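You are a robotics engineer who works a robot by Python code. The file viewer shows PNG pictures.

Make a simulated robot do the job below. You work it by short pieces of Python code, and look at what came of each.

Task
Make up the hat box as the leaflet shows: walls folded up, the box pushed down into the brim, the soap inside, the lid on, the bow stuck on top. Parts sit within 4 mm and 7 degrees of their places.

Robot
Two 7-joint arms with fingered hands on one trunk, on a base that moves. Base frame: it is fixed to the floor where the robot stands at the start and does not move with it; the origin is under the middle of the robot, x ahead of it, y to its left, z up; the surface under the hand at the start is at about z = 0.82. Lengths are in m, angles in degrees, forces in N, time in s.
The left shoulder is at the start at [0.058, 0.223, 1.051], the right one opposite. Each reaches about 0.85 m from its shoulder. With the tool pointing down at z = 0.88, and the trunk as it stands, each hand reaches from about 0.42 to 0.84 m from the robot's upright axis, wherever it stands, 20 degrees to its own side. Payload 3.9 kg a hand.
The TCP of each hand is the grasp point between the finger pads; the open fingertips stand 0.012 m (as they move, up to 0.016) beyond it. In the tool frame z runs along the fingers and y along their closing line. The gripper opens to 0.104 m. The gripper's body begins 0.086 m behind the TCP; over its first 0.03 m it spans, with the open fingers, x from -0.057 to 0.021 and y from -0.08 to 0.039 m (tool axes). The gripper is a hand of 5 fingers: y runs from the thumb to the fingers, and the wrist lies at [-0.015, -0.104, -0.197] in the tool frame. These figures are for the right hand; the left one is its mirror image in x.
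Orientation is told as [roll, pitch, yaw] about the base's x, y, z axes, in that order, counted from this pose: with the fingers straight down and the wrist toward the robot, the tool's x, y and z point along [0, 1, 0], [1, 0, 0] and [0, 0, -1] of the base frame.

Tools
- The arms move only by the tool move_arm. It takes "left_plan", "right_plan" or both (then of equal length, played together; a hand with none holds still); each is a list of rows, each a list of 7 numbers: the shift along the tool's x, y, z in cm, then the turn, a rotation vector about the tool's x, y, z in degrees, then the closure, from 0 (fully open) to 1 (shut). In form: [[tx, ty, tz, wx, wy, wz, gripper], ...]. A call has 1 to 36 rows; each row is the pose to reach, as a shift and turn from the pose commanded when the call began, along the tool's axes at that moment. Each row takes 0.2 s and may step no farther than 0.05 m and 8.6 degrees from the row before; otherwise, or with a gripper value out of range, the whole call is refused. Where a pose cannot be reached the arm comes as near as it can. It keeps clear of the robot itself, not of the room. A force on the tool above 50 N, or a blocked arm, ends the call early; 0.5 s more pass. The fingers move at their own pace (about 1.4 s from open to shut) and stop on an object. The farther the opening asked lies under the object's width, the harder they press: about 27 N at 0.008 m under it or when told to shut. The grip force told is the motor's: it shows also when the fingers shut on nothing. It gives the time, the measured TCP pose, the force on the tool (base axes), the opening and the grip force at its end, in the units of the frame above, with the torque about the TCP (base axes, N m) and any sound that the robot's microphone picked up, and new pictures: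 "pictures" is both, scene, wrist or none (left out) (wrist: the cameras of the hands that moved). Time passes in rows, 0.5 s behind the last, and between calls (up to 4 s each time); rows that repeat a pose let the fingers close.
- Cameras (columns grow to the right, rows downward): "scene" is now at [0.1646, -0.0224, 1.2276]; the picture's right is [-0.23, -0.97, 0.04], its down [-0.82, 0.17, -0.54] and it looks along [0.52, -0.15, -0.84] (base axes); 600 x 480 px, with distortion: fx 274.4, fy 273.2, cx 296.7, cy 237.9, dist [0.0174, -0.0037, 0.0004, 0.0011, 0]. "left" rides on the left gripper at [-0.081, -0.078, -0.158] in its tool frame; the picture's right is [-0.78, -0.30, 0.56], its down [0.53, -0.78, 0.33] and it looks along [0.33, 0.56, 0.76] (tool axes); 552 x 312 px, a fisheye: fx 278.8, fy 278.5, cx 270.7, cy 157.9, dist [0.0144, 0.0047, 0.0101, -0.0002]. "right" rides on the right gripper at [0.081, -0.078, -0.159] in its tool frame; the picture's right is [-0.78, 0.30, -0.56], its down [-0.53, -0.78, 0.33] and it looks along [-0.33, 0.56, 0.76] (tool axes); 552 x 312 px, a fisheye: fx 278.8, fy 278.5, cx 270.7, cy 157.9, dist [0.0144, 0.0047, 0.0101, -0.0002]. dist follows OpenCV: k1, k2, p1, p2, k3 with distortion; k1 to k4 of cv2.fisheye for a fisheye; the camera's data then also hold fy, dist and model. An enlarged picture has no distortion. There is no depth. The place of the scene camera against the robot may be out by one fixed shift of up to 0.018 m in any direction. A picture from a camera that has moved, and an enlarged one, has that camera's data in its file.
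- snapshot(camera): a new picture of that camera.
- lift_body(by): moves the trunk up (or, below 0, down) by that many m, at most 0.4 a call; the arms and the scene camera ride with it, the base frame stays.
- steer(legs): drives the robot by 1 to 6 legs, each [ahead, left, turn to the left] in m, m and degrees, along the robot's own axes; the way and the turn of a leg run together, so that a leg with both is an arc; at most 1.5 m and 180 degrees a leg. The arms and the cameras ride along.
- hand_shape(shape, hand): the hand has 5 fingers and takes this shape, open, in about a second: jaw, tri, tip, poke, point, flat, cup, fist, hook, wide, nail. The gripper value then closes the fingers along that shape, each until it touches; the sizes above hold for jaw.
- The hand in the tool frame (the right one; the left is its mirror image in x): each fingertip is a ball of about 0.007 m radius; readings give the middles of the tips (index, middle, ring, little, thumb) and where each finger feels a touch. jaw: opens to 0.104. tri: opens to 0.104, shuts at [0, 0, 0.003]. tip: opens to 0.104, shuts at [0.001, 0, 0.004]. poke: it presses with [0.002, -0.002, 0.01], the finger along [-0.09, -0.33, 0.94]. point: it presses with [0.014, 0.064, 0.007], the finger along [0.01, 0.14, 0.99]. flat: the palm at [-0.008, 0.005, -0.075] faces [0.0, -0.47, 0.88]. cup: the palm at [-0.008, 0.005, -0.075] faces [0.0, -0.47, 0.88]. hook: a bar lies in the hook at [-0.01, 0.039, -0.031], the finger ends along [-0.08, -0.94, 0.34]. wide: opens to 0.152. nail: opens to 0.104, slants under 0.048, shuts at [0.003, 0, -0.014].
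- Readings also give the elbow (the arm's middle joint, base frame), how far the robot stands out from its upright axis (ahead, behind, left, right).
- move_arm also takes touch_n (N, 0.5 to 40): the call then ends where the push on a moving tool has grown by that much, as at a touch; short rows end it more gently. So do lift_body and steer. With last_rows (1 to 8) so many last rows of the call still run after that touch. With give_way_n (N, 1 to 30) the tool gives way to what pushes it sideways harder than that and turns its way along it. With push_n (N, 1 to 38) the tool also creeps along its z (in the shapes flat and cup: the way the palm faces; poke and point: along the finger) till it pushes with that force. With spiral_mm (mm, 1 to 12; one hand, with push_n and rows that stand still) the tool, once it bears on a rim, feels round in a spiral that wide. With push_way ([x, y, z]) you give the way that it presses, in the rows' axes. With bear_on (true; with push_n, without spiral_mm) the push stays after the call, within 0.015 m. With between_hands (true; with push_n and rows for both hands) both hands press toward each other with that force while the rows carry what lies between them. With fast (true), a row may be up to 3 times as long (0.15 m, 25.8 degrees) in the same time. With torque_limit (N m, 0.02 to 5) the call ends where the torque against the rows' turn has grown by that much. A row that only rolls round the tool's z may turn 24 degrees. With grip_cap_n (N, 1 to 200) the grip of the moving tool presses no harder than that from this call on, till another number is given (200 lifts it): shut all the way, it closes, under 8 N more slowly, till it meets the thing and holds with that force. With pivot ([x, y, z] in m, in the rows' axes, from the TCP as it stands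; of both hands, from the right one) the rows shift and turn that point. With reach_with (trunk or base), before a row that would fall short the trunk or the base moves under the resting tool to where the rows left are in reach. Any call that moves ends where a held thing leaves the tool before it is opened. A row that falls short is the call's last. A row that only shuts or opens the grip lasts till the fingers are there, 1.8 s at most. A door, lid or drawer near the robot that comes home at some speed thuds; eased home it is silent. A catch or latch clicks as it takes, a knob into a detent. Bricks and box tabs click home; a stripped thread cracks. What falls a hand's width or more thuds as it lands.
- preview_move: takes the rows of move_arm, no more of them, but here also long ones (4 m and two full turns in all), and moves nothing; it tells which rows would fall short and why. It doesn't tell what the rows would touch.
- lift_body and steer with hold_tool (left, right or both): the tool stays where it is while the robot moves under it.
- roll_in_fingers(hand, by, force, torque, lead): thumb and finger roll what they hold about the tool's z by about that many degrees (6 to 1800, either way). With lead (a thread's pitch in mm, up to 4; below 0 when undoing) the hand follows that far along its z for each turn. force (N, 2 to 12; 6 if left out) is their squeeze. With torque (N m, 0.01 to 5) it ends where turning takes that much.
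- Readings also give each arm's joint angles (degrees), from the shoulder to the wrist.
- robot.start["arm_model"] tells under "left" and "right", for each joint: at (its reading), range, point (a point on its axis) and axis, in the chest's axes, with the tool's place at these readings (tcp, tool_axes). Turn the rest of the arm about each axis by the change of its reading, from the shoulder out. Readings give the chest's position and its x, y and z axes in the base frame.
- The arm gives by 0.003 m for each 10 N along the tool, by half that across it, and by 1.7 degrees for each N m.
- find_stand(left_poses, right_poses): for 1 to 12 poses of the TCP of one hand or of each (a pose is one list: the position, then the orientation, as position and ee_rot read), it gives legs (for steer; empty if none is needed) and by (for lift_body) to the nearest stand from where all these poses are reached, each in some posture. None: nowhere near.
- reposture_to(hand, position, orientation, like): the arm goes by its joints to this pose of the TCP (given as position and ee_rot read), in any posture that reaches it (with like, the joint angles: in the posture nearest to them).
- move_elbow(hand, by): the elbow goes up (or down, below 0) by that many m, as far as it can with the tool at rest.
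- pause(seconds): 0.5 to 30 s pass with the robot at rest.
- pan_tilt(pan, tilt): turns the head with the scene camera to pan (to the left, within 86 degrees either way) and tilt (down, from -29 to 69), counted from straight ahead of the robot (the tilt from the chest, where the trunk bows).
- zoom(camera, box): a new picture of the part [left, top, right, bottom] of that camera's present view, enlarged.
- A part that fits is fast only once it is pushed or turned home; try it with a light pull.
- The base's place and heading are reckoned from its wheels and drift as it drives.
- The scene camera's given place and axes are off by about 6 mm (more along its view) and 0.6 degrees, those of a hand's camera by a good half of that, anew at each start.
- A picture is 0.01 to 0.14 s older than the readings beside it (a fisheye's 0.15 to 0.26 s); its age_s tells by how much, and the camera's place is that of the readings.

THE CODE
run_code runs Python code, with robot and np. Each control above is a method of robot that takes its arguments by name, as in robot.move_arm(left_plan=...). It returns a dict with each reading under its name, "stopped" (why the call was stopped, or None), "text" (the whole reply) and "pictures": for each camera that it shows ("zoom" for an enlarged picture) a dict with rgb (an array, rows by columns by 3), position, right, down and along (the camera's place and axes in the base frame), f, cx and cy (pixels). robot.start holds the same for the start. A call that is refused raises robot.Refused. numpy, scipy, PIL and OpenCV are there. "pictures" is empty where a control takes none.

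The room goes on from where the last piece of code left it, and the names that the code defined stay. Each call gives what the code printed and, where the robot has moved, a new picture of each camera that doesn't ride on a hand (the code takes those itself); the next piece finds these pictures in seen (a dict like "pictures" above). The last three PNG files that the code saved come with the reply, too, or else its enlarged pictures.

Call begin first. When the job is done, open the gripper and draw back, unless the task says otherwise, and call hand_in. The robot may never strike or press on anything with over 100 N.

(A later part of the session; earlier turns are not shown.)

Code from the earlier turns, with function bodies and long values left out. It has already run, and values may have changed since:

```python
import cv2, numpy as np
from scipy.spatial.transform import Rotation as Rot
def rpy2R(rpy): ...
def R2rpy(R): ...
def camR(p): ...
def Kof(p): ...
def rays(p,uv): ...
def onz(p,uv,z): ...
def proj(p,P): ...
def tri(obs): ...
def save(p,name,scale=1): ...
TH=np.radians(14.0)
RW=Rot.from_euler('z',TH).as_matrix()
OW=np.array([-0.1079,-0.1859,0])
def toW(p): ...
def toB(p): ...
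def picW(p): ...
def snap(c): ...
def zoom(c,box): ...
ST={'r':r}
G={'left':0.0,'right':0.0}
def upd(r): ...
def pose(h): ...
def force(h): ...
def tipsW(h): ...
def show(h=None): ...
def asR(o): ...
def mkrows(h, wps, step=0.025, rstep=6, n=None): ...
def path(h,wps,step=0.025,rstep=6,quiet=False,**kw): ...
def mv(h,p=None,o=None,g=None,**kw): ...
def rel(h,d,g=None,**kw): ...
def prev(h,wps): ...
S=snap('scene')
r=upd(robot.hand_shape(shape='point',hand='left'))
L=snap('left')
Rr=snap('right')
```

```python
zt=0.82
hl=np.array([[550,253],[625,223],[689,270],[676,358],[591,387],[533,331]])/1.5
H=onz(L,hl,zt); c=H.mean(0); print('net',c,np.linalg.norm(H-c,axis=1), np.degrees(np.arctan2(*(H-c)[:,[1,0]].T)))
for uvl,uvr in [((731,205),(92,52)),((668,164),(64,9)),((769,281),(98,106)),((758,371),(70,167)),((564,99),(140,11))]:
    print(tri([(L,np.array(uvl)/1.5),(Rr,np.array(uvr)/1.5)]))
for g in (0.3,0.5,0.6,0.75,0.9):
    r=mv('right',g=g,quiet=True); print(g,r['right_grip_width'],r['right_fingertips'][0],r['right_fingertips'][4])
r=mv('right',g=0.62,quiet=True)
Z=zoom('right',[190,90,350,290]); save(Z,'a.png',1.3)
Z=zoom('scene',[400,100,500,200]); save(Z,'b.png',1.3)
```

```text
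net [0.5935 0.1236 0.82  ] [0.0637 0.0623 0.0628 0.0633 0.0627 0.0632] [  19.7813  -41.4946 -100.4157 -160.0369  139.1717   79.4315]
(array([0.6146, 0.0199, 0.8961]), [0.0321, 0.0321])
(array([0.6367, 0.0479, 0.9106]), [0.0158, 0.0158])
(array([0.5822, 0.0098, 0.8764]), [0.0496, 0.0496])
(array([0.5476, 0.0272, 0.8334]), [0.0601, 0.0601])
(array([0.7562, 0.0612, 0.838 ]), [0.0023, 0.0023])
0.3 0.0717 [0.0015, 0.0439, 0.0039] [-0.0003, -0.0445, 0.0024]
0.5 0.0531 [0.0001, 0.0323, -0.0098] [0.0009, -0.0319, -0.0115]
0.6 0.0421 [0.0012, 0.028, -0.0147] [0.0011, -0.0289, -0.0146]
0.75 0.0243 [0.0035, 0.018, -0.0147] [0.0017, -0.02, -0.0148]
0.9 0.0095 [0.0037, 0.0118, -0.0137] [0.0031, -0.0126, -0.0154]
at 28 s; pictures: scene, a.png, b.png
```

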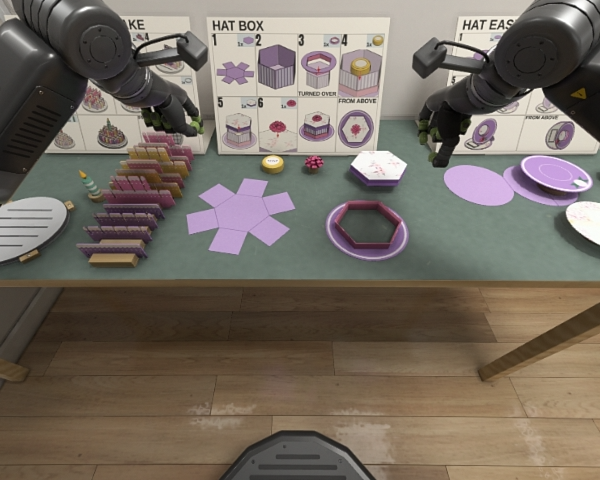

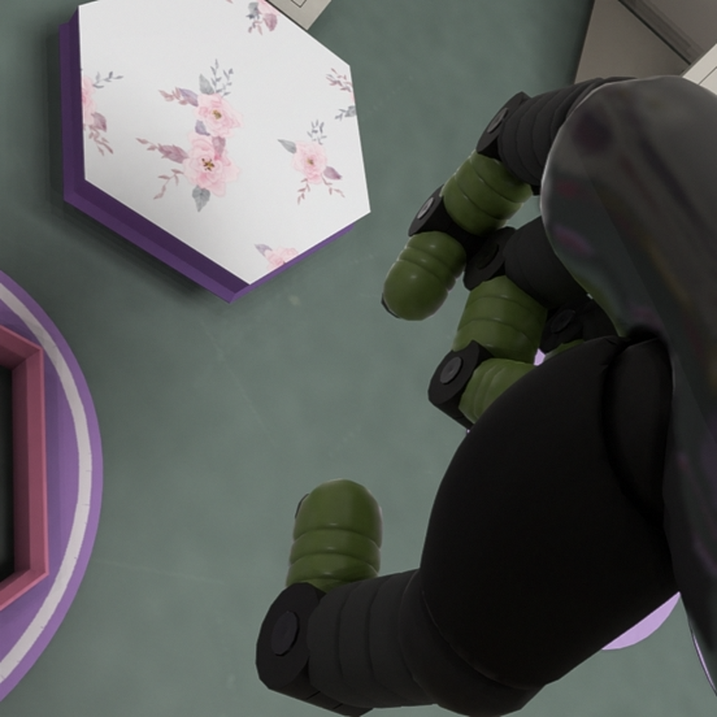

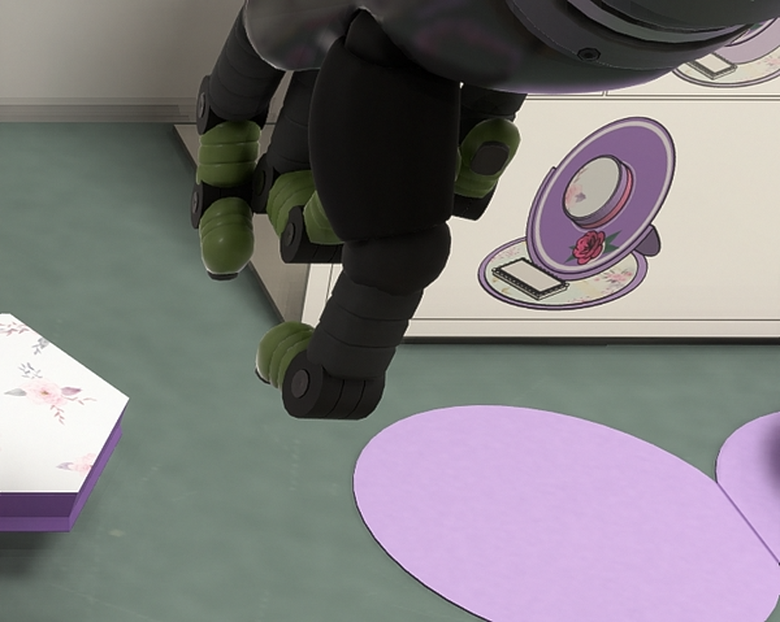

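```python
NC=np.array([0.594,0.124,0.82])
def zoomat(c,P,half=30,pic=None):
    pic=pic or snap(c); uv=proj(pic,P)[0]; h,w=pic['rgb'].shape[:2]
    hv=half*0.8 if c=='scene' else half
    u=np.clip(uv[0],half,w-half-1); v=np.clip(uv[1],hv,h-hv-1)
    return zoom(c,[u-half,v-hv,u+half,v+hv])
def ang(a): a=np.radians(a); return np.array([np.cos(a),np.sin(a),0])
prev('right',[([0.50,0.02,0.90],[0,-35,20],0.62)])
mv('right',[0.48,-0.05,0.93],[0,-25,20])
mv('right',[0.47,-0.02,0.87],[0,-40,20])
Rr=snap('right'); save(Rr,'r.png',1.5)
Z=zoomat('right',NC+0.115*ang(169.5),35,Rr); save(Z,'a.png',1.5)
```

```text
right hand would fall short: row 1 (row 1: joint 5 at its end (1 is at the shoulder); short by 0.007 m and 1.0 degrees; another posture of the arm reaches the last pose; with reach_with the robot looks for a place from which the rows are in reach)
right fingertips at the last pose, as now bent (base frame): [[0.384, -0.038, 0.925], [0.353, -0.071, 0.936], [0.356, -0.088, 0.94], [0.359, -0.101, 0.946], [0.346, -0.062, 0.896]]
right p [ 0.4808 -0.0534  0.9313] rpy [  0.3 -24.9  20.1] F [0.1 0.3 0.9] w 0.0393 ff 0.1 q [82.7, 39.9, -69.3, 135.2, -150.3, 82.5, -112.4] {}
{'t': 30.1}
right p [ 0.477  -0.0392  0.905 ] rpy [ -0.3 -30.9  20.2] F [-0.6 -0.  -0.2] w 0.0393 ff 0.1 q [89.9, 40.3, -87.1, 137.3, -164.1, 78.7, -98.3] {}
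{'t': 31.0}
at 31 s; pictures: scene, r.png, a.png
```

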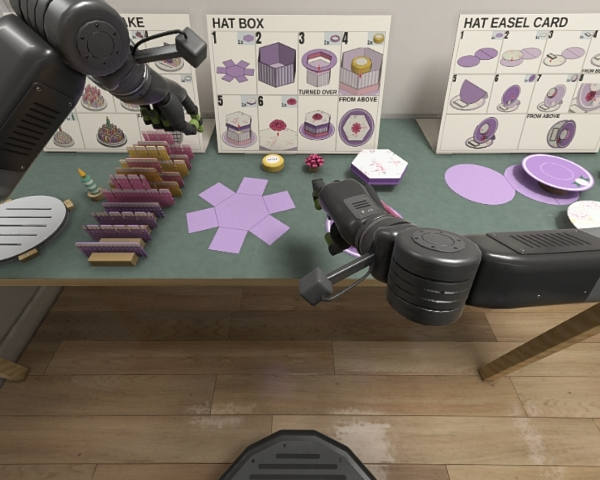

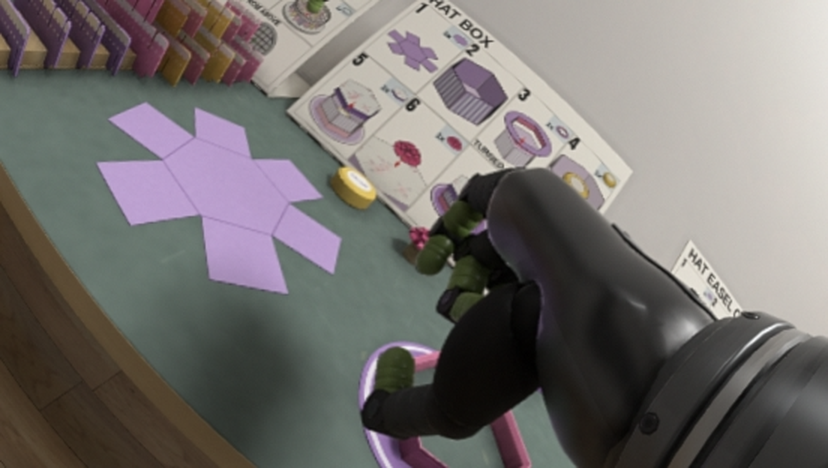

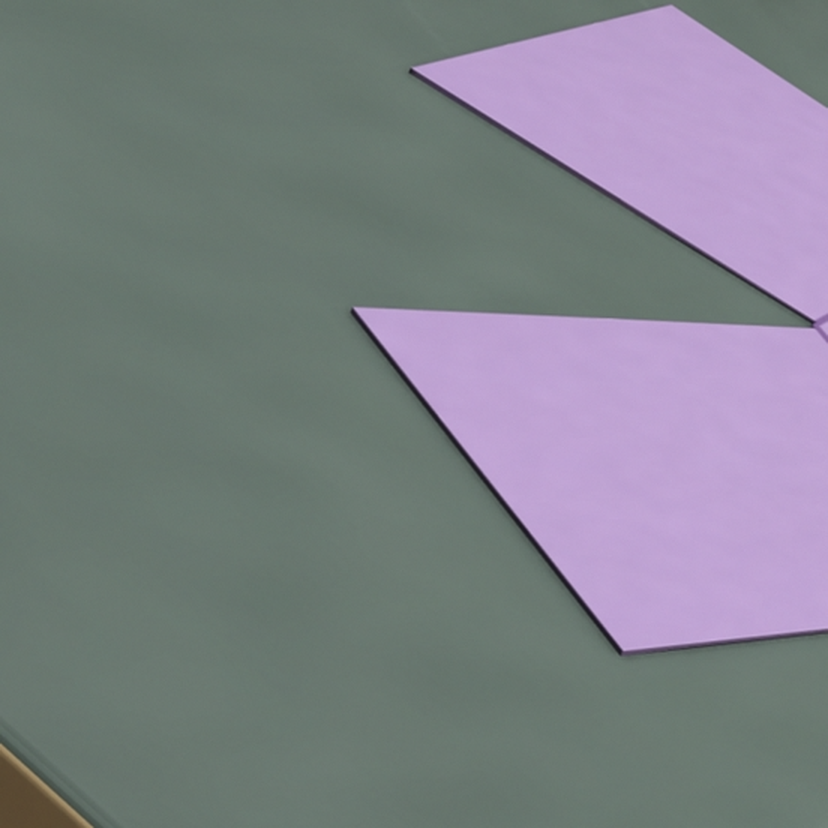

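```python
mv('right',[0.50,-0.12,0.98],[0,0,20])
prev('right',[([0.50,-0.05,1.08],[0,0,90],0.62)])
mv('right',[0.50,-0.05,1.08],[0,0,90])
r=upd(robot.pan_tilt(pan=0,tilt=30))
S=snap('scene')
Z=zoomat('scene',pose('right')[0]+[0.015,0,0.025],50,S); save(Z,'a.png',1.6)
print(tipsW('right'))
```

```text
right p [ 0.4988 -0.1204  0.9802] rpy [ 0.2  0.1 20. ] F [0.8 0.4 0. ] w 0.0393 ff 0.1 q [108.7, 45.0, -76.5, 114.8, -104.0, 81.5, -129.3] {}
{'t': 32.5}
right hand would fall short: row 1 (row 1: joint 7 at its end (1 is at the shoulder); short by 0.058 m and 33.0 degrees; another posture of the arm reaches the last pose; with reach_with the robot looks for a place from which the rows are in reach)
right fingertips at the last pose, as now bent (base frame): [[0.382, -0.088, 1.093], [0.399, -0.115, 1.127], [0.415, -0.114, 1.135], [0.427, -0.112, 1.142], [0.394, -0.14, 1.095]]
right p [ 0.4988 -0.0813  1.0325] rpy [-0.2 -0.1 56.9] F [ 0.2 -0.   0.5] w 0.0393 ff 0.2 q [98.8, 34.8, -54.4, 99.9, -90.0, 87.9, -172.3] {}
{'t': 34.5}
[[ 0.5128 -0.0588  1.0453]
 [ 0.5036 -0.0902  1.0792]
 [ 0.5161 -0.1006  1.0872]
 [ 0.5254 -0.1079  1.0946]
 [ 0.4828 -0.1023  1.0473]]
at 36 s; pictures: scene, a.png
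```

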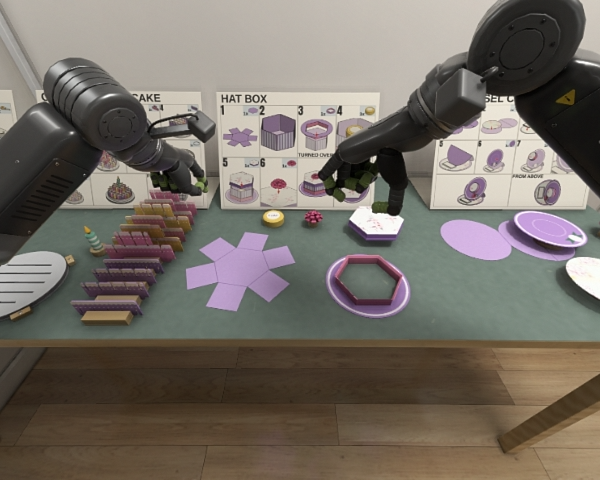

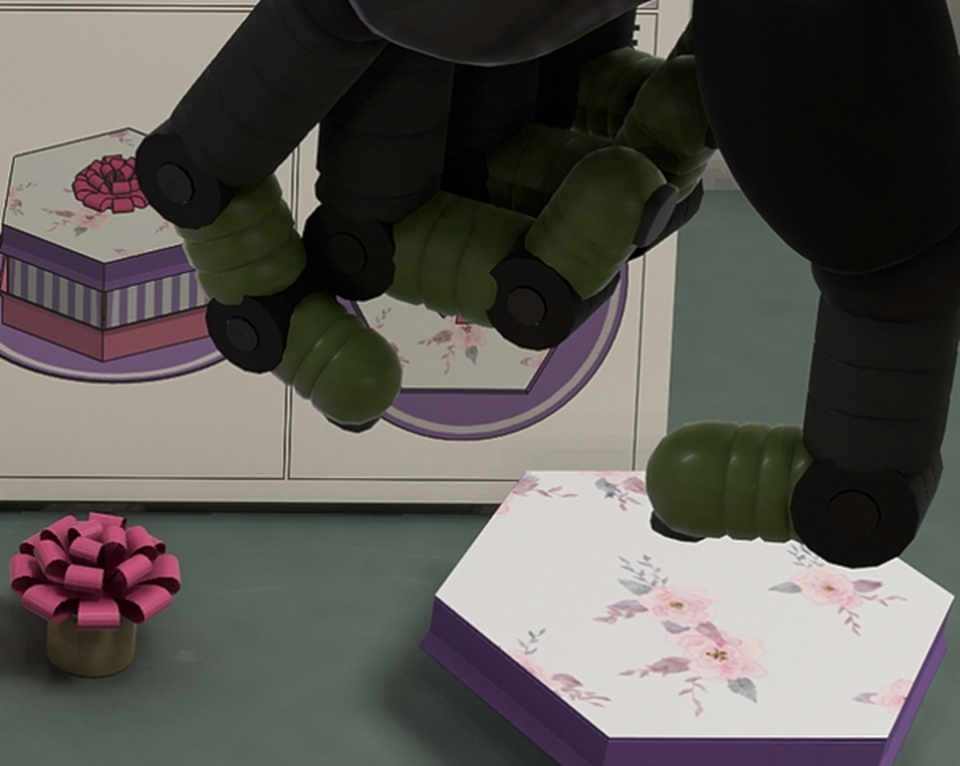

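```python
def repost(h,p,o,like=None):
    kw={} if like is None else {'like':[float(x) for x in like]}
    r=upd(robot.reposture_to(hand=h,position=[float(x) for x in toB(p)],orientation=[float(x) for x in R2rpy(RW@asR(o))],**kw)); show(h); return r
mv('right',[0.50,-0.22,1.05],[0,0,20])
try:
    repost('right',[0.50,-0.22,1.05],[0,0,20],like=[100,40,-55,100,75,-95,35])
except robot.Refused as e: print('refused',e)
r=upd(robot.pan_tilt(pan=5,tilt=38))
```

```text
right p [ 0.4997 -0.2214  1.0487] rpy [ 0.1  0.3 19.8] F [-0.5  0.2 -0.5] w 0.0393 ff 0.0 q [101.4, 52.3, -53.5, 108.1, -98.3, 95.3, -147.5] {}
{'t': 37.5}
right p [ 0.5014 -0.2193  1.0499] rpy [ 0.   0.1 19.9] F [-0.1 -0.5  0.4] w 0.0393 ff 0.0 q [105.1, 53.5, -58.1, 107.8, 83.5, -92.8, 32.7] {}
{'t': 44.0}
at 45 s; pictures: scene
```

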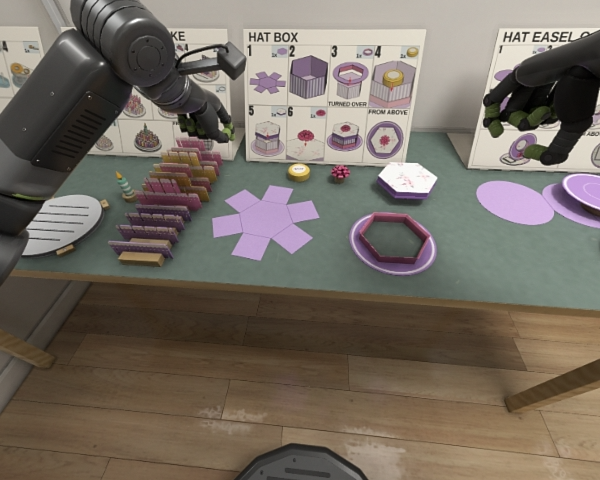

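```python
LT=np.array([-0.0138,0.0646,-0.0006])
def tcp_for(P,o,pt): return np.array(P,float)-asR(o)@np.array(pt)
for yaw in (-45,-70,-90,-110):
  for pit in (0,15,25):
    o=[0,pit,yaw]
    r=robot.preview_move(left_plan=mkrows('left',[(tcp_for(NC+[0,0,0.10],o,LT),o,0),(tcp_for(NC+[0,0,0.007],o,LT),o,0)],n=1)); print(yaw,pit,r['text'].split('\n')[0][:150])
RTH=np.array([0.001,-0.027,-0.0147])
for yaw in (-10.5,49.5,109.5):
    o=[0,-4,yaw]
    r=robot.preview_move(right_plan=mkrows('right',[(tcp_for(NC-0.13*ang(yaw)+[0,0,0.10],o,RTH),o,0.62),(tcp_for(NC-0.13*ang(yaw)+[0,0,0.007],o,RTH),o,0.62)],n=1)); print(yaw,r['text'].split('\n')[0][:150])
```

```text
-45 0 every row is in reach
-45 15 every row is in reach
-45 25 every row is in reach
-70 0 every row is in reach
-70 15 every row is in reach
-70 25 every row is in reach
-90 0 every row is in reach
-90 15 every row is in reach
-90 25 every row is in reach
-110 0 every row is in reach
-110 15 every row is in reach
-110 25 every row is in reach
-10.5 every row is in reach
49.5 every row is in reach
109.5 right hand would fall short: row 1, 2 (row 1: the arm is stretched; short by 0.01 m and 3.0 degrees; the last pose is in reach with the trunk moved by
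at 45 s; pictures: scene
```

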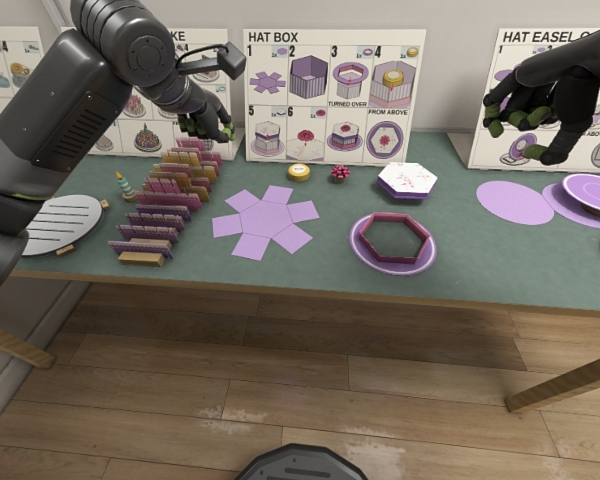

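```python
oL=[0,18,-90]
G['left']=0.0
path('left',[(tcp_for(NC+[0,0,0.15],oL,LT),oL,0),(tcp_for(NC+[0,0,0.04],oL,LT),oL,0)])
print(tipsW('left'))
r=mv('left',tcp_for(NC+[0,0,-0.005],oL,LT),oL,step=0.002,touch_n=2.5)
print(tipsW('left')); print(r['text'])
```

```text
left p [0.6097 0.1843 0.8774] rpy [ -0.2  17.9 -89.7] F [-0.5 -0.1  0.5] w 0.0962 ff 0.1 q [90.1, 25.2, -58.8, 59.5, 84.8, -98.4, -57.0] {}
{'t': 49.7}
[[0.5963 0.1244 0.8576]
 [0.6198 0.1736 0.9341]
 [0.635  0.174  0.9385]
 [0.6472 0.1737 0.9438]
 [0.5912 0.1466 0.8942]]
left p [0.608  0.1865 0.8471] rpy [  0.3  17.7 -90. ] F [-0.1 -0.2  1.1] w 0.0 ff 0.1 q [86.6, 26.3, -58.7, 61.6, 83.6, -95.7, -57.9] {'left_touch': [[-0.0113, 0.0674, 0.0051], None, None, None, None]}
{'stopped': "stopped in row 19 (left hand): the force on the tool changed by as much as was asked; the commanded pose now lies on the row's line, as far along as the tool got", 't': 54.0, 'stopped in row 19 (left hand)': "the force on the tool changed by as much as was asked; the commanded pose now lies on the row's line, as far along as the tool got"}
[[0.5943 0.1266 0.8274]
 [0.6176 0.1759 0.9039]
 [0.6326 0.1762 0.9084]
 [0.6448 0.1758 0.9138]
 [0.589  0.149  0.8639]]
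t: 54.0
left_position: [0.4369, 0.1421, 0.8471]
left_ee_rot: [0.3, 17.7, -76.0]
left_ft_force: [-0.1, -0.2, 1.1]
left_ft_torque: [-0.06, 0.02, -0.02]
left_grip_width: 0.0
left_finger_force: 0.1
left_shape: point
left_fingertips: [[-0.0137, 0.063, 0.0005], [0.0099, -0.0072, -0.0573], [0.025, -0.0089, -0.0614], [0.0372, -0.0101, -0.0666], [-0.0188, 0.0306, -0.0275]]
left_touch: [[-0.0113, 0.0674, 0.0051], -, -, -, -]
left_joint angles: [86.6, 26.3, -58.7, 61.6, 83.6, -95.7, -57.9]
left_elbow: [0.1513, 0.2414, 0.9901]
right_position: [0.4319, -0.2776, 1.0498]
right_ee_rot: [0.0, 0.1, 33.9]
right_ft_force: [-0.2, -0.8, -0.5]
right_ft_torque: [-0.01, 0.01, 0.04]
right_grip_width: 0.0393
right_finger_force: 0.0
right_shape: nail
right_fingertips: [[0.0007, 0.0262, -0.0131], [-0.0089, -0.005, -0.047], [-0.0251, -0.0069, -0.0549], [-0.0369, -0.0079, -0.0623], [0.002, -0.0266, -0.0152]]
right_joint angles: [104.8, 53.5, -58.2, 107.9, 83.3, -92.5, 32.6]
right_elbow: [0.2616, -0.5849, 1.0829]
left joints allow a turn about the tool's z of: [40.0, -210.0]
trunk travel left (down, up): [-0.175, 0.216]
robot x, y, heading: [-0.1079, -0.1859, 14.0]
stands out: [0.673, 0.423, 0.431, 0.555]
chest position: [-0.0885, -0.1818, 1.0571]
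chest axes: [[0.9573, 0.235, -0.1684], [-0.2383, 0.9712, 0.0006], [0.1637, 0.0396, 0.9857]]
head pan, tilt: [5.1, 38.1]
stopped in row 19 (left hand): the force on the tool changed by as much as was asked; the commanded pose now lies on the row's line, as far along as the tool got
at 54 s; pictures: scene
```

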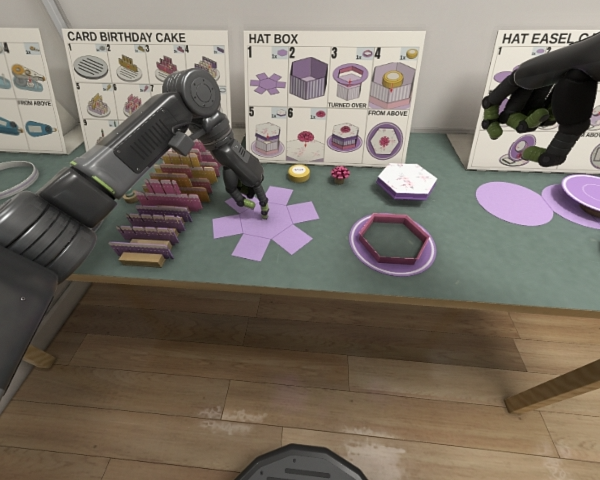

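```python
def pushdown(h,n,rows=4,**kw):
    p,R=pose(h); way=[float(x) for x in R.T@np.array([0,0,-1.])]
    r=upd(robot.move_arm(**{h+'_plan':[[0,0,0,0,0,0,G[h]]]*rows},push_n=n,push_way=way,pictures='none',**kw)); show(h); return r
r=pushdown('left',5,bear_on=True)
yaw=49.5; oR=[0,-4,yaw]
path('right',[(tcp_for(NC-0.135*ang(yaw)+[0,-0.03,0.13],oR,RTH),oR,0.62),(tcp_for(NC-0.13*ang(yaw)+[0,0,0.03],oR,RTH),oR,0.62)])
r=mv('right',tcp_for(NC-0.13*ang(yaw)+[0,0,0.0],oR,RTH),oR,step=0.002,touch_n=2)
print(tipsW('right'))
Rr=snap('right'); save(Rr,'r.png',1.5)
Z=zoomat('right',tipsW('right')[4],50,Rr); save(Z,'a.png',1.3)
Z=zoomat('scene',tipsW('right')[4],40); save(Z,'b.png',1.3)
```

```text
left p [0.6094 0.1841 0.8468] rpy [  0.3  17.4 -89.9] F [-0.8 -0.7  4.6] w 0.096 ff 0.1 q [86.4, 26.3, -58.6, 61.5, 83.7, -95.5, -58.0] {'left_touch': [[-0.0111, 0.0691, 0.0048], None, None, None, None]}
{'t': 55.3}
right p [0.5293 0.0478 0.8372] rpy [ 0.3 -4.1 49.5] F [0.1 0.3 0. ] w 0.0393 ff 0.1 q [83.5, 22.6, -73.9, 99.2, 59.9, -63.9, 25.8] {}
{'t': 59.2}
right p [0.5258 0.0436 0.8144] rpy [ 0.  -3.6 49.5] F [0.4 0.1 0.8] w 0.0393 ff 0.0 q [81.2, 22.8, -75.0, 99.1, 57.6, -62.6, 25.7] {'right_touch': [None, None, None, None, [-0.0026, -0.0297, -0.0068]]}
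{'stopped': "stopped in row 15 (right hand): the force on the tool changed by as much as was asked; the commanded pose now lies on the row's line, as far along as the tool got", 't': 62.7, 'stopped in row 15 (right hand)': "the force on the tool changed by as much as was asked; the commanded pose now lies on the row's line, as far along as the tool got"}
[[0.5417 0.0633 0.8291]
 [0.5274 0.0318 0.861 ]
 [0.5381 0.0194 0.8688]
 [0.5462 0.0107 0.8761]
 [0.5066 0.0221 0.8269]]
at 63 s; pictures: scene, r.png, a.png, b.png
```

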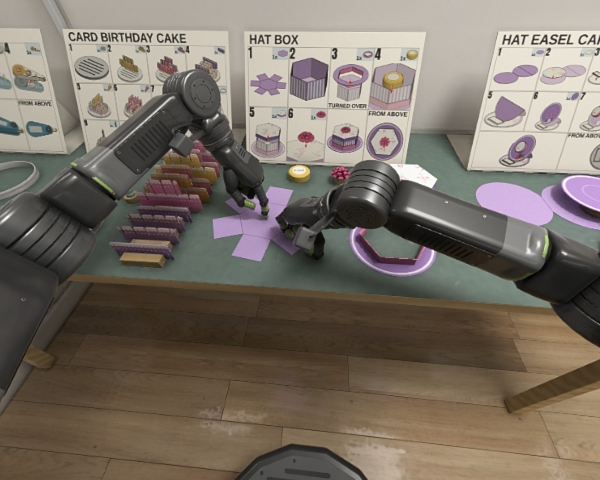

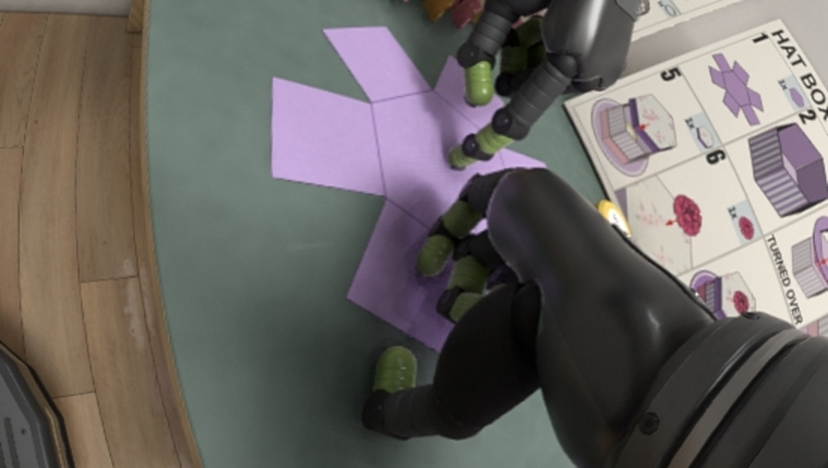

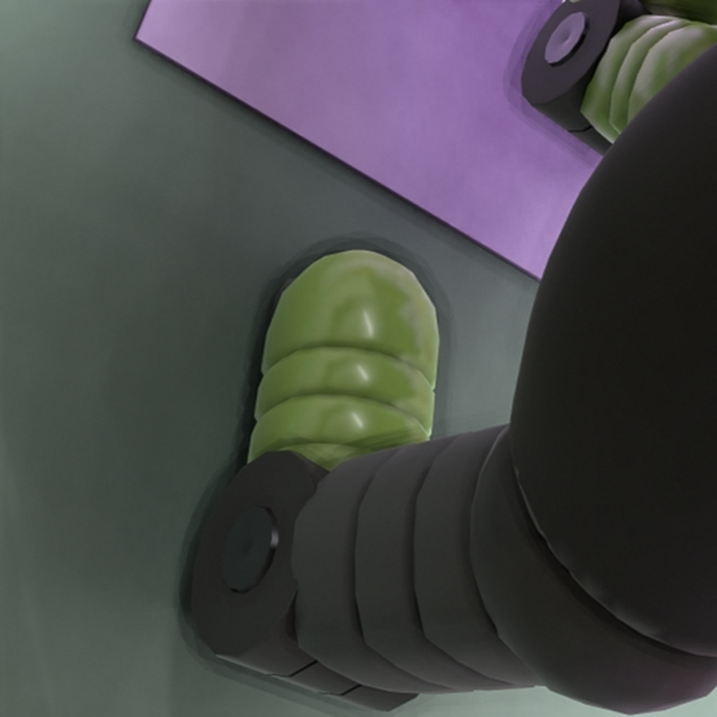

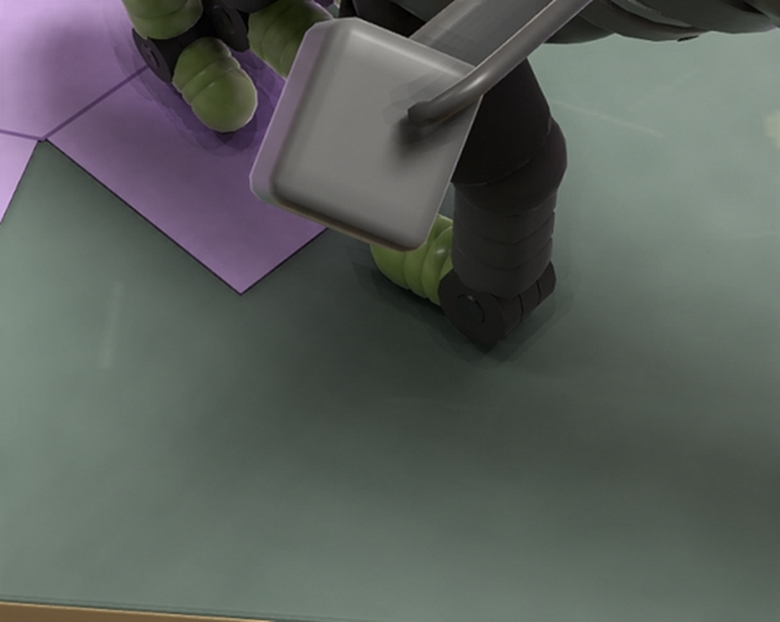

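```python
p,R=pose('right'); way=[float(x) for x in R.T@np.array([0,0,-1.])]
r=mv('right',p+0.024*ang(yaw),None,step=0.002,push_n=2.5,push_way=way)
show('left')
print(tipsW('right'))
Rr=snap('right'); save(Rr,'r.png',1.5)
Z=zoomat('right',tipsW('right')[4],50,Rr); save(Z,'a.png',1.3)
Z=zoomat('scene',tipsW('right')[4],40); save(Z,'b.png',1.3)
```

```text
right p [0.5401 0.063  0.8154] rpy [-0.  -3.5 49.4] F [-2.2 -3.8  1.9] w 0.0394 ff 0.0 q [81.9, 19.1, -75.0, 93.8, 58.1, -62.2, 24.1] {'right_touch': [None, None, None, None, [-0.0003, -0.0254, -0.0064]]}
{'t': 65.9}
left p [0.6095 0.1853 0.8473] rpy [  0.4  17.4 -89.8] F [0.7 1.2 4.2] w 0.0958 ff 0.1 q [86.3, 26.3, -58.5, 61.5, 83.6, -95.4, -58.0] {'left_touch': [[-0.0107, 0.0664, 0.0063], None, None, None, None]}
{'t': 65.9}
[[0.5561 0.0827 0.8301]
 [0.5417 0.0513 0.862 ]
 [0.5525 0.0389 0.8698]
 [0.5605 0.0301 0.8771]
 [0.5207 0.0426 0.8292]]
at 66 s; pictures: scene, r.png, a.png, b.png
```

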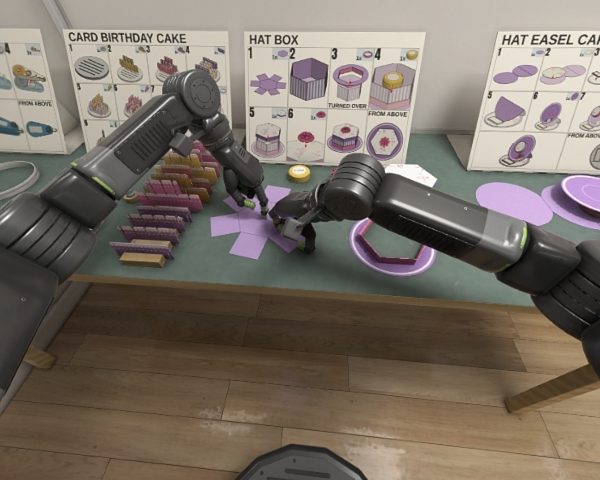

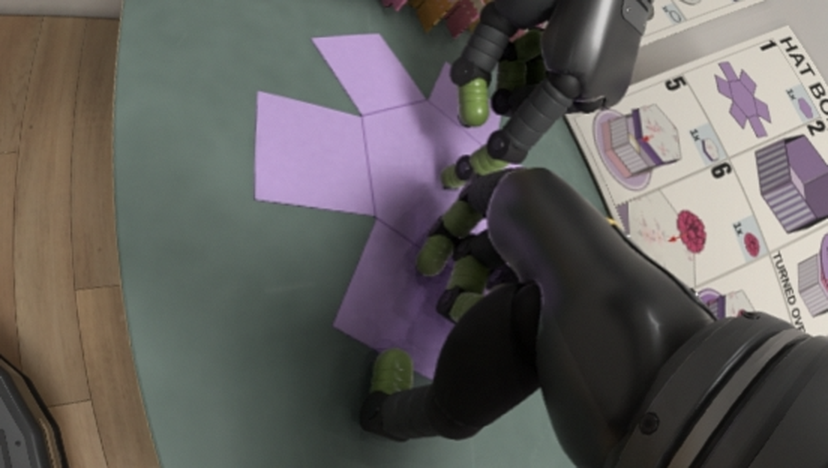

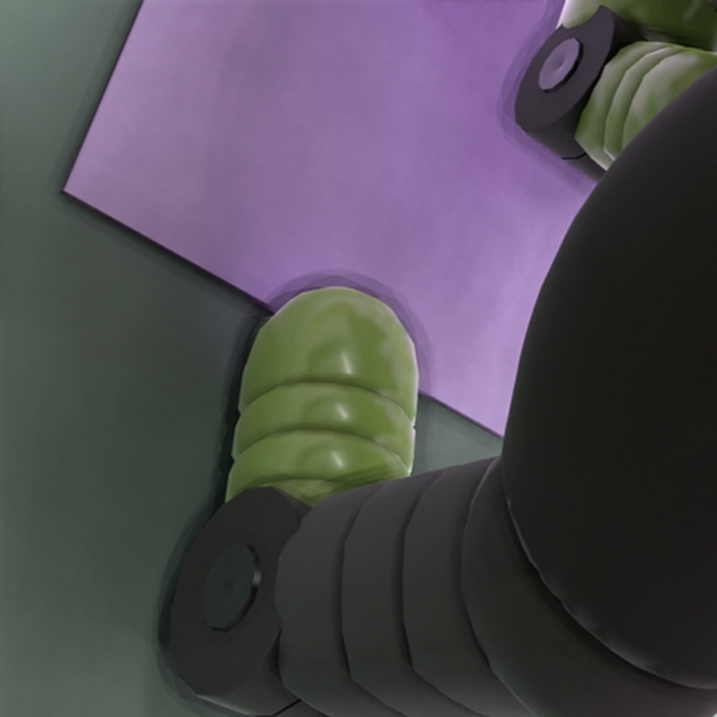

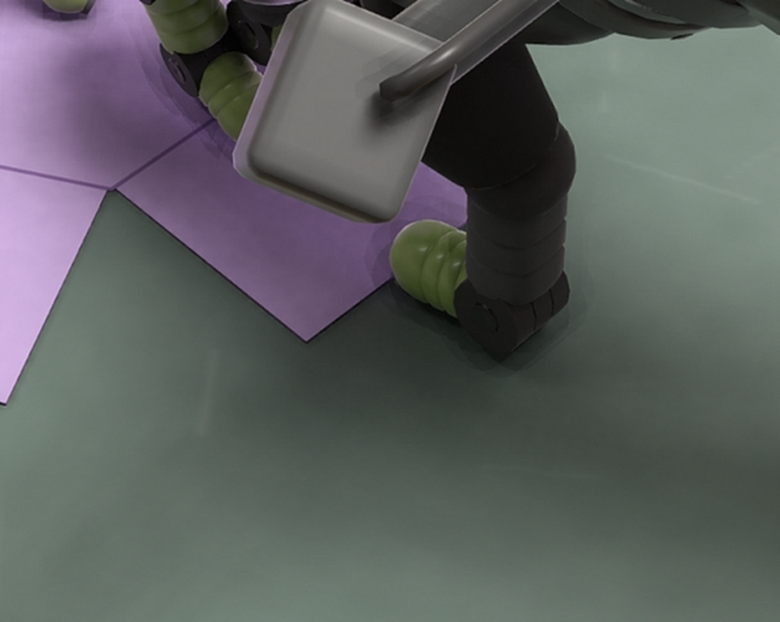

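```python
rel('right',[0,0,0.03],step=0.008)
mv('right',[0.48,-0.08,0.93],[0,-10,40])
Rr=snap('right'); save(Rr,'r.png',1.5)
L=snap('left'); save(L,'l.png',1.5)
```

```text
right p [0.5408 0.0629 0.8452] rpy [ 0.1 -3.7 49.5] F [0.  0.9 0.9] w 0.0379 ff 0.1 q [84.4, 18.9, -73.1, 94.5, 60.4, -64.9, 24.1] {}
{'t': 68.0}
right p [ 0.48   -0.0798  0.9272] rpy [ -0.1 -10.2  40. ] F [-0.2 -0.5 -0.6] w 0.0379 ff 0.0 q [85.4, 46.5, -62.6, 123.7, 64.7, -70.2, 35.0] {}
{'t': 70.8}
at 71 s; pictures: scene, r.png, l.png
```

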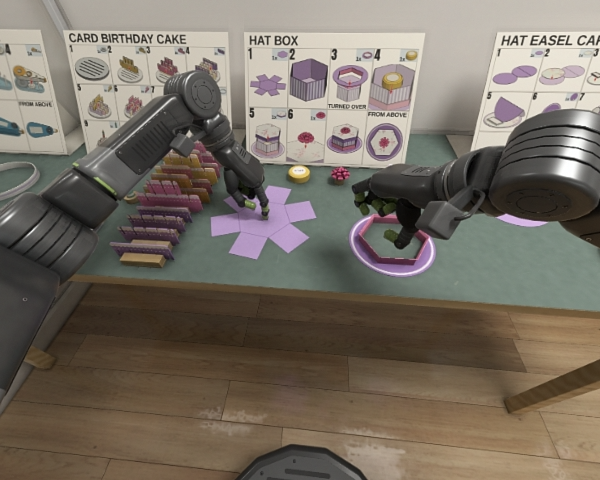

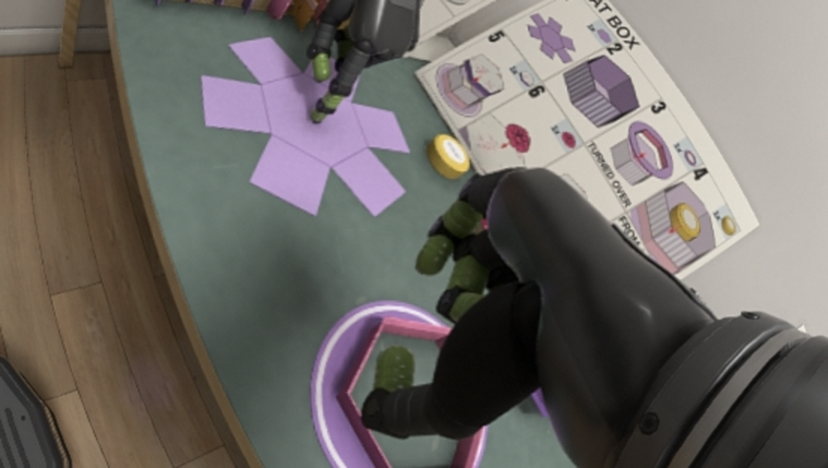

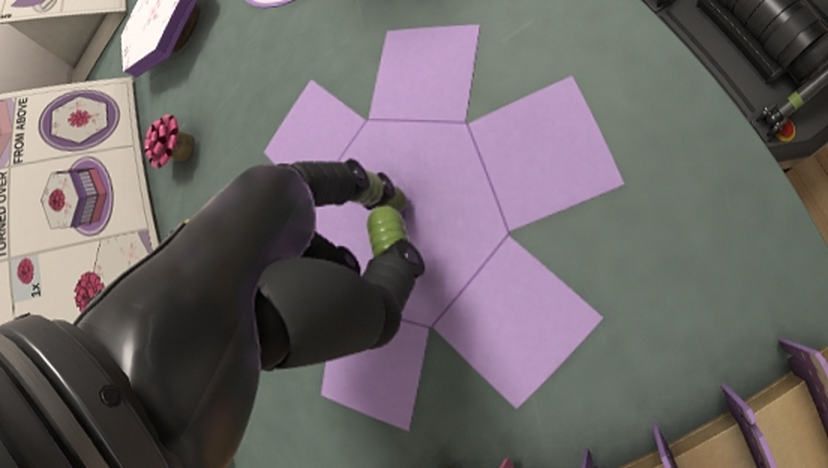

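```python
print('edge R',onz(Rr,np.array([[120,80],[152,200],[200,330],[262,460]])/1.5,0.82))
print('edge L',onz(L,np.array([[645,2],[720,85],[790,180],[827,240]])/1.5,0.82))
def fithex(P,idx,R=None):
    # P points at vertex indices idx (60 deg apart, ccw); returns centre, angle of vertex 0, radius
    z=P[:,0]+1j*P[:,1]; e=np.exp(1j*np.radians(60*np.array(idx)))
    A=np.c_[np.ones(len(z)),e]; s=np.linalg.lstsq(A,z,rcond=None)[0]
    return np.array([s[0].real,s[0].imag]),np.degrees(np.angle(s[1])),abs(s[1]),np.abs(A@s-z).max()
P=onz(L,np.array([[432,327],[510,233],[468,123],[367,119]])/1.5,0.821); print(P,fithex(P,[0,1,2,3]))
P=onz(L,np.array([[517,408],[602,317],[624,183],[571,75],[479,24],[388,31]])/1.5,0.821); print(P)
P=onz(Rr,np.array([[261,84],[271,133],[331,167],[369,147]])/1.5,0.821); print(P,fithex(P,[0,1,2,3]))
print('rack',onz(L,np.array([[780,341],[724,385],[656,423]])/1.5,0.86), onz(L,np.array([[790,370],[600,467]])/1.5,0.83))
```

```text
edge R [[ 0.4209  0.1731  0.82  ]
 [ 0.423   0.059   0.82  ]
 [ 0.4241 -0.0345  0.82  ]
 [ 0.4235 -0.1204  0.82  ]]
edge L [[0.4235 0.1132 0.82  ]
 [0.4245 0.1723 0.82  ]
 [0.4244 0.2285 0.82  ]
 [0.4239 0.2617 0.82  ]]
[[0.6146 0.1936 0.821 ]
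 [0.5552 0.1738 0.821 ]
 [0.5426 0.1126 0.821 ]
 [0.5901 0.0698 0.821 ]] (array([0.6024, 0.132 ]), np.float64(78.53623498747216), np.float64(0.06304757323478732), np.float64(0.0005812018019636103))
[[0.5948 0.2505 0.821 ]
 [0.5377 0.231  0.821 ]
 [0.4959 0.1842 0.821 ]
 [0.484  0.1242 0.821 ]
 [0.5037 0.0651 0.821 ]
 [0.549  0.0256 0.821 ]]
[[0.5515 0.1648 0.821 ]
 [0.5391 0.1057 0.821 ]
 [0.5843 0.0645 0.821 ]
 [0.6434 0.083  0.821 ]] (array([0.5974, 0.1243]), np.float64(138.00034664604888), np.float64(0.061334707102454776), np.float64(0.0005264335854359516))
rack [[0.4808 0.2724 0.86  ]
 [0.5073 0.2747 0.86  ]
 [0.5364 0.2743 0.86  ]] [[0.4734 0.2977 0.83  ]
 [0.5698 0.2932 0.83  ]]
at 71 s; pictures: none, as the robot has not moved
```

```python
def dragrel(h,d,n=3,step=0.005,**kw):
    p,R=pose(h); way=[float(x) for x in R.T@np.array([0,0,-1.])]
    return mv(h,p+np.array(d),None,step=step,push_n=n,push_way=way,**kw)
prev('left',[(pose('left')[0]+[-0.115,-0.02,0],None,0)])
r=dragrel('left',[-0.05,-0.01,0],n=3)
print(tipsW('left')[0])
L=snap('left'); save(L,'l.png',1.5)
```

```text
every row is in reach
left fingertips at the last pose, as now bent (base frame): [[0.331, 0.033, 0.824], [0.343, 0.086, 0.9], [0.357, 0.09, 0.905], [0.369, 0.092, 0.91], [0.322, 0.054, 0.86]]
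left p [0.5595 0.1755 0.8466] rpy [  0.4  17.5 -89.8] F [2.  0.3 2.9] w 0.0957 ff 0.2 q [81.8, 32.2, -57.0, 78.8, 84.5, -95.9, -47.8] {'left_touch': [[-0.0106, 0.068, 0.0055], None, None, None, None]}
{'t': 73.5}
[0.5473 0.1165 0.828 ]
at 73 s; pictures: scene, l.png
```

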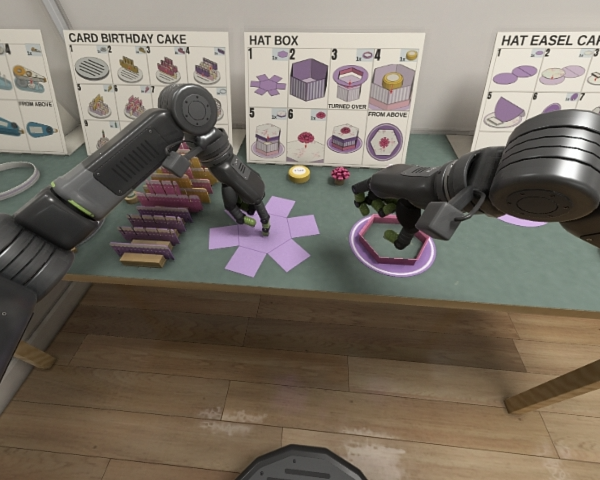

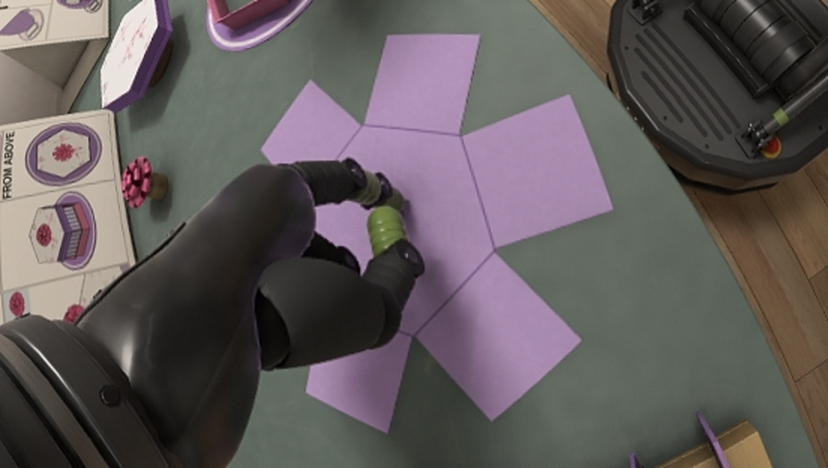

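```python
P=onz(L,np.array([[414,337],[495,249],[462,135],[363,124]])/1.5,0.821); print(fithex(P,[0,1,2,3]))
r=dragrel('left',[-0.066,-0.012,0],n=3)
r=pushdown('left',4,bear_on=True)
print(tipsW('left')[0])
r=upd(robot.hand_shape(shape='point',hand='right')); G['right']=0.0; print(r['right_fingertips'])
L=snap('left'); save(L,'l.png',1.5)
Rr=snap('right'); save(Rr,'r.png',1.5)
```

```text
(array([0.5598, 0.1223]), np.float64(75.06491447042144), np.float64(0.06339523221884863), np.float64(0.0005864413383201852))
left p [0.4913 0.1633 0.8459] rpy [  0.3  17.5 -89.7] F [ 0.4 -0.6  3.5] w 0.0 ff 0.0 q [77.1, 38.1, -55.3, 97.2, 86.0, -95.9, -36.2] {'left_touch': [[-0.0115, 0.0703, 0.0041], None, None, None, None]}
{'t': 76.8}
left p [0.4923 0.1626 0.8459] rpy [  0.2  17.4 -89.7] F [ 1.5 -0.3  6.3] w 0.0 ff 0.0 q [77.1, 38.1, -55.3, 97.2, 86.1, -95.8, -36.1] {'left_touch': [[-0.0106, 0.0696, 0.005], None, None, None, None]}
{'t': 78.1}
[0.4786 0.1031 0.827 ]
[[0.0136, 0.066, -0.0015], [-0.0102, -0.008, -0.052], [-0.0253, -0.0101, -0.0594], [-0.0381, -0.0111, -0.0607], [0.0175, 0.0332, -0.026]]
at 80 s; pictures: scene, l.png, r.png
```

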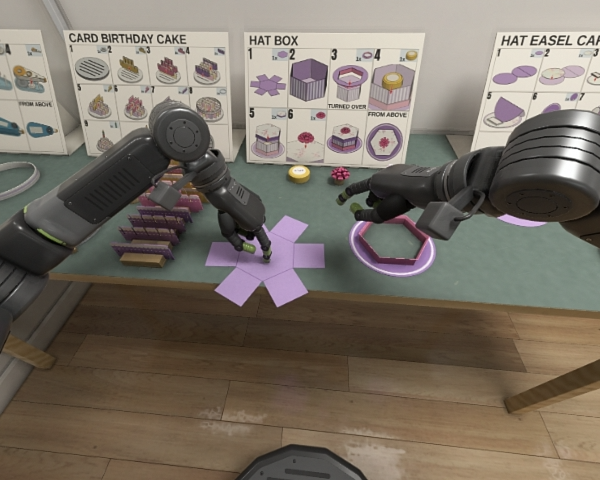

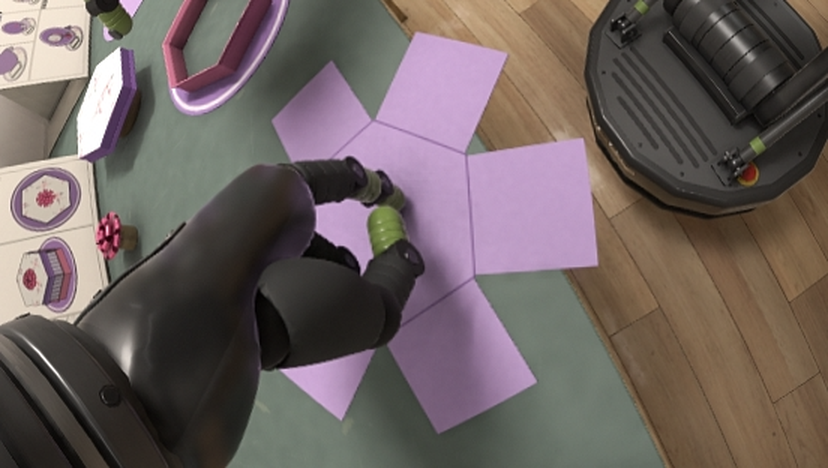

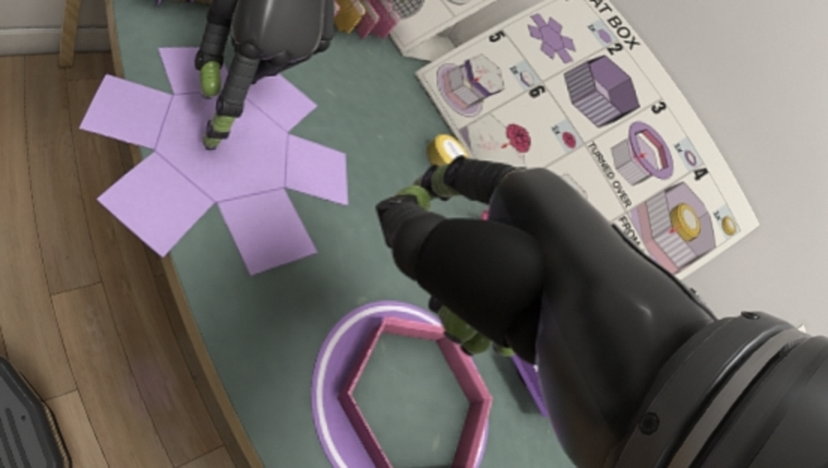

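```python
P=onz(L,np.array([[388,345],[475,276],[467,154],[374,120]])/1.5,0.821); print(fithex(P,[0,1,2,3]))
P=onz(Rr,np.array([[173,94],[155,151],[217,202],[285,188],[289,133]])/1.5,0.821); print(fithex(P,[0,1,2,3,4]))
RT=np.array([0.0136,0.066,-0.0015])
for yaw in (20,35,50):
  for pit in (-40,-55):
    o=[0,pit,yaw]
    r=robot.preview_move(right_plan=mkrows('right',[(tcp_for([0.385,0.02,0.90],o,RT),o,0),(tcp_for([0.39,0.05,0.80],o,RT),o,0),(tcp_for([0.46,0.09,0.865],o,RT),o,0)],n=1)); print(yaw,pit,r['text'].split('\n')[0][:250])
```

```text
(array([0.4984, 0.1091]), np.float64(64.40249127287063), np.float64(0.06418761337923094), np.float64(0.00209980380228705))
(array([0.494 , 0.1017]), np.float64(122.97690111358261), np.float64(0.060857237186014025), np.float64(0.0007862607975582246))
20 -40 right hand would fall short: row 1, 2, 3 (row 1: joint 4 at its end (1 is at the shoulder); short by 0.097 m and 20.0 degrees; another posture of the arm reaches the last pose; with reach_with the robot looks for a place from which the rows are in re
20 -55 right hand would fall short: row 1, 2, 3 (row 1: joint 4 at its end (1 is at the shoulder); short by 0.102 m and 29.0 degrees; another posture of the arm reaches the last pose; with reach_with the robot looks for a place from which the rows are in re
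35 -40 right hand would fall short: row 1, 2 (row 1: joint 4 at its end (1 is at the shoulder); short by 0.08 m and 16.0 degrees; another posture of the arm reaches the last pose; with reach_with the robot looks for a place from which the rows are in reach)
35 -55 right hand would fall short: row 1, 2 (row 1: joint 4 at its end (1 is at the shoulder); short by 0.084 m and 24.0 degrees; another posture of the arm reaches the last pose; with reach_with the robot looks for a place from which the rows are in reach
50 -40 right hand would fall short: row 1, 2 (row 1: joint 4 at its end (1 is at the shoulder); short by 0.047 m and 10.0 degrees; another posture of the arm reaches the last pose; with reach_with the robot looks for a place from which the rows are in reach
50 -55 every row is in reach
at 80 s; pictures: scene
```

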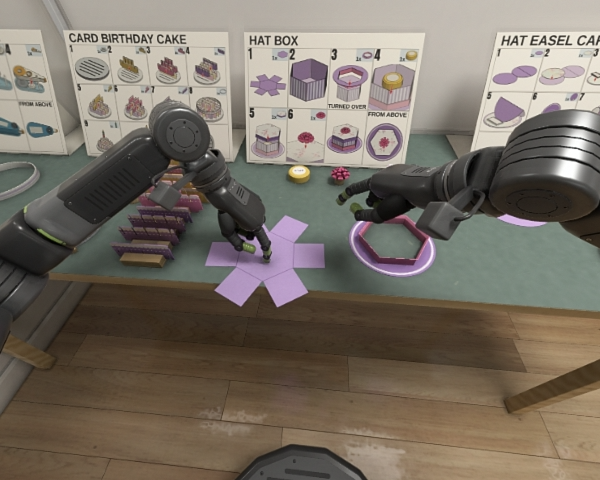

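```python
r=dragrel('left',[-0.008,0,0],n=3)
rel('left',[0,0,0.05],step=0.01)
rel('right',[0.05,0,0.02])
r=upd(robot.steer(legs=[[-0.13,0,0]])); show(); print(r['robot x, y, heading'])
r=upd(robot.pan_tilt(pan=5,tilt=36))
```

```text
left p [0.483  0.1628 0.8459] rpy [  0.2  17.5 -89.8] F [ 0.9 -0.4  4.5] w 0.096 ff 0.1 q [76.7, 38.8, -55.1, 99.2, 86.2, -95.9, -34.8] {'left_touch': [[-0.0105, 0.0673, 0.0062], None, None, None, None]}
{'t': 80.6}
left p [0.4843 0.1636 0.8959] rpy [  0.2  18.  -89.9] F [-0.1  0.1  0. ] w 0.096 ff 0.1 q [82.0, 37.3, -53.1, 98.1, 89.7, -101.3, -32.6] {}
{'t': 82.2}
right p [ 0.5297 -0.08    0.9491] rpy [ -0.1 -10.2  40. ] F [-0.   1.2 -0.9] w 0.096 ff 0.1 q [88.2, 42.2, -61.8, 112.0, 68.5, -69.8, 27.0] {}
{'t': 83.3}
left p [0.3563 0.163  0.8947] rpy [  0.2  18.  -89.9] F [ 1.5 -0.4  0. ] w 0.096 ff 0.0 q [82.0, 37.4, -53.2, 98.1, 89.7, -101.3, -32.6] {}
right p [ 0.4029 -0.0805  0.9472] rpy [ -0.1 -10.1  39.9] F [-0.5 -1.1 -0.4] w 0.096 ff 0.0 q [88.2, 42.1, -61.8, 111.9, 68.4, -69.8, 27.0] {}
{'t': 85.3}
[-0.2336, -0.2199, 13.8]
at 86 s; pictures: scene
```

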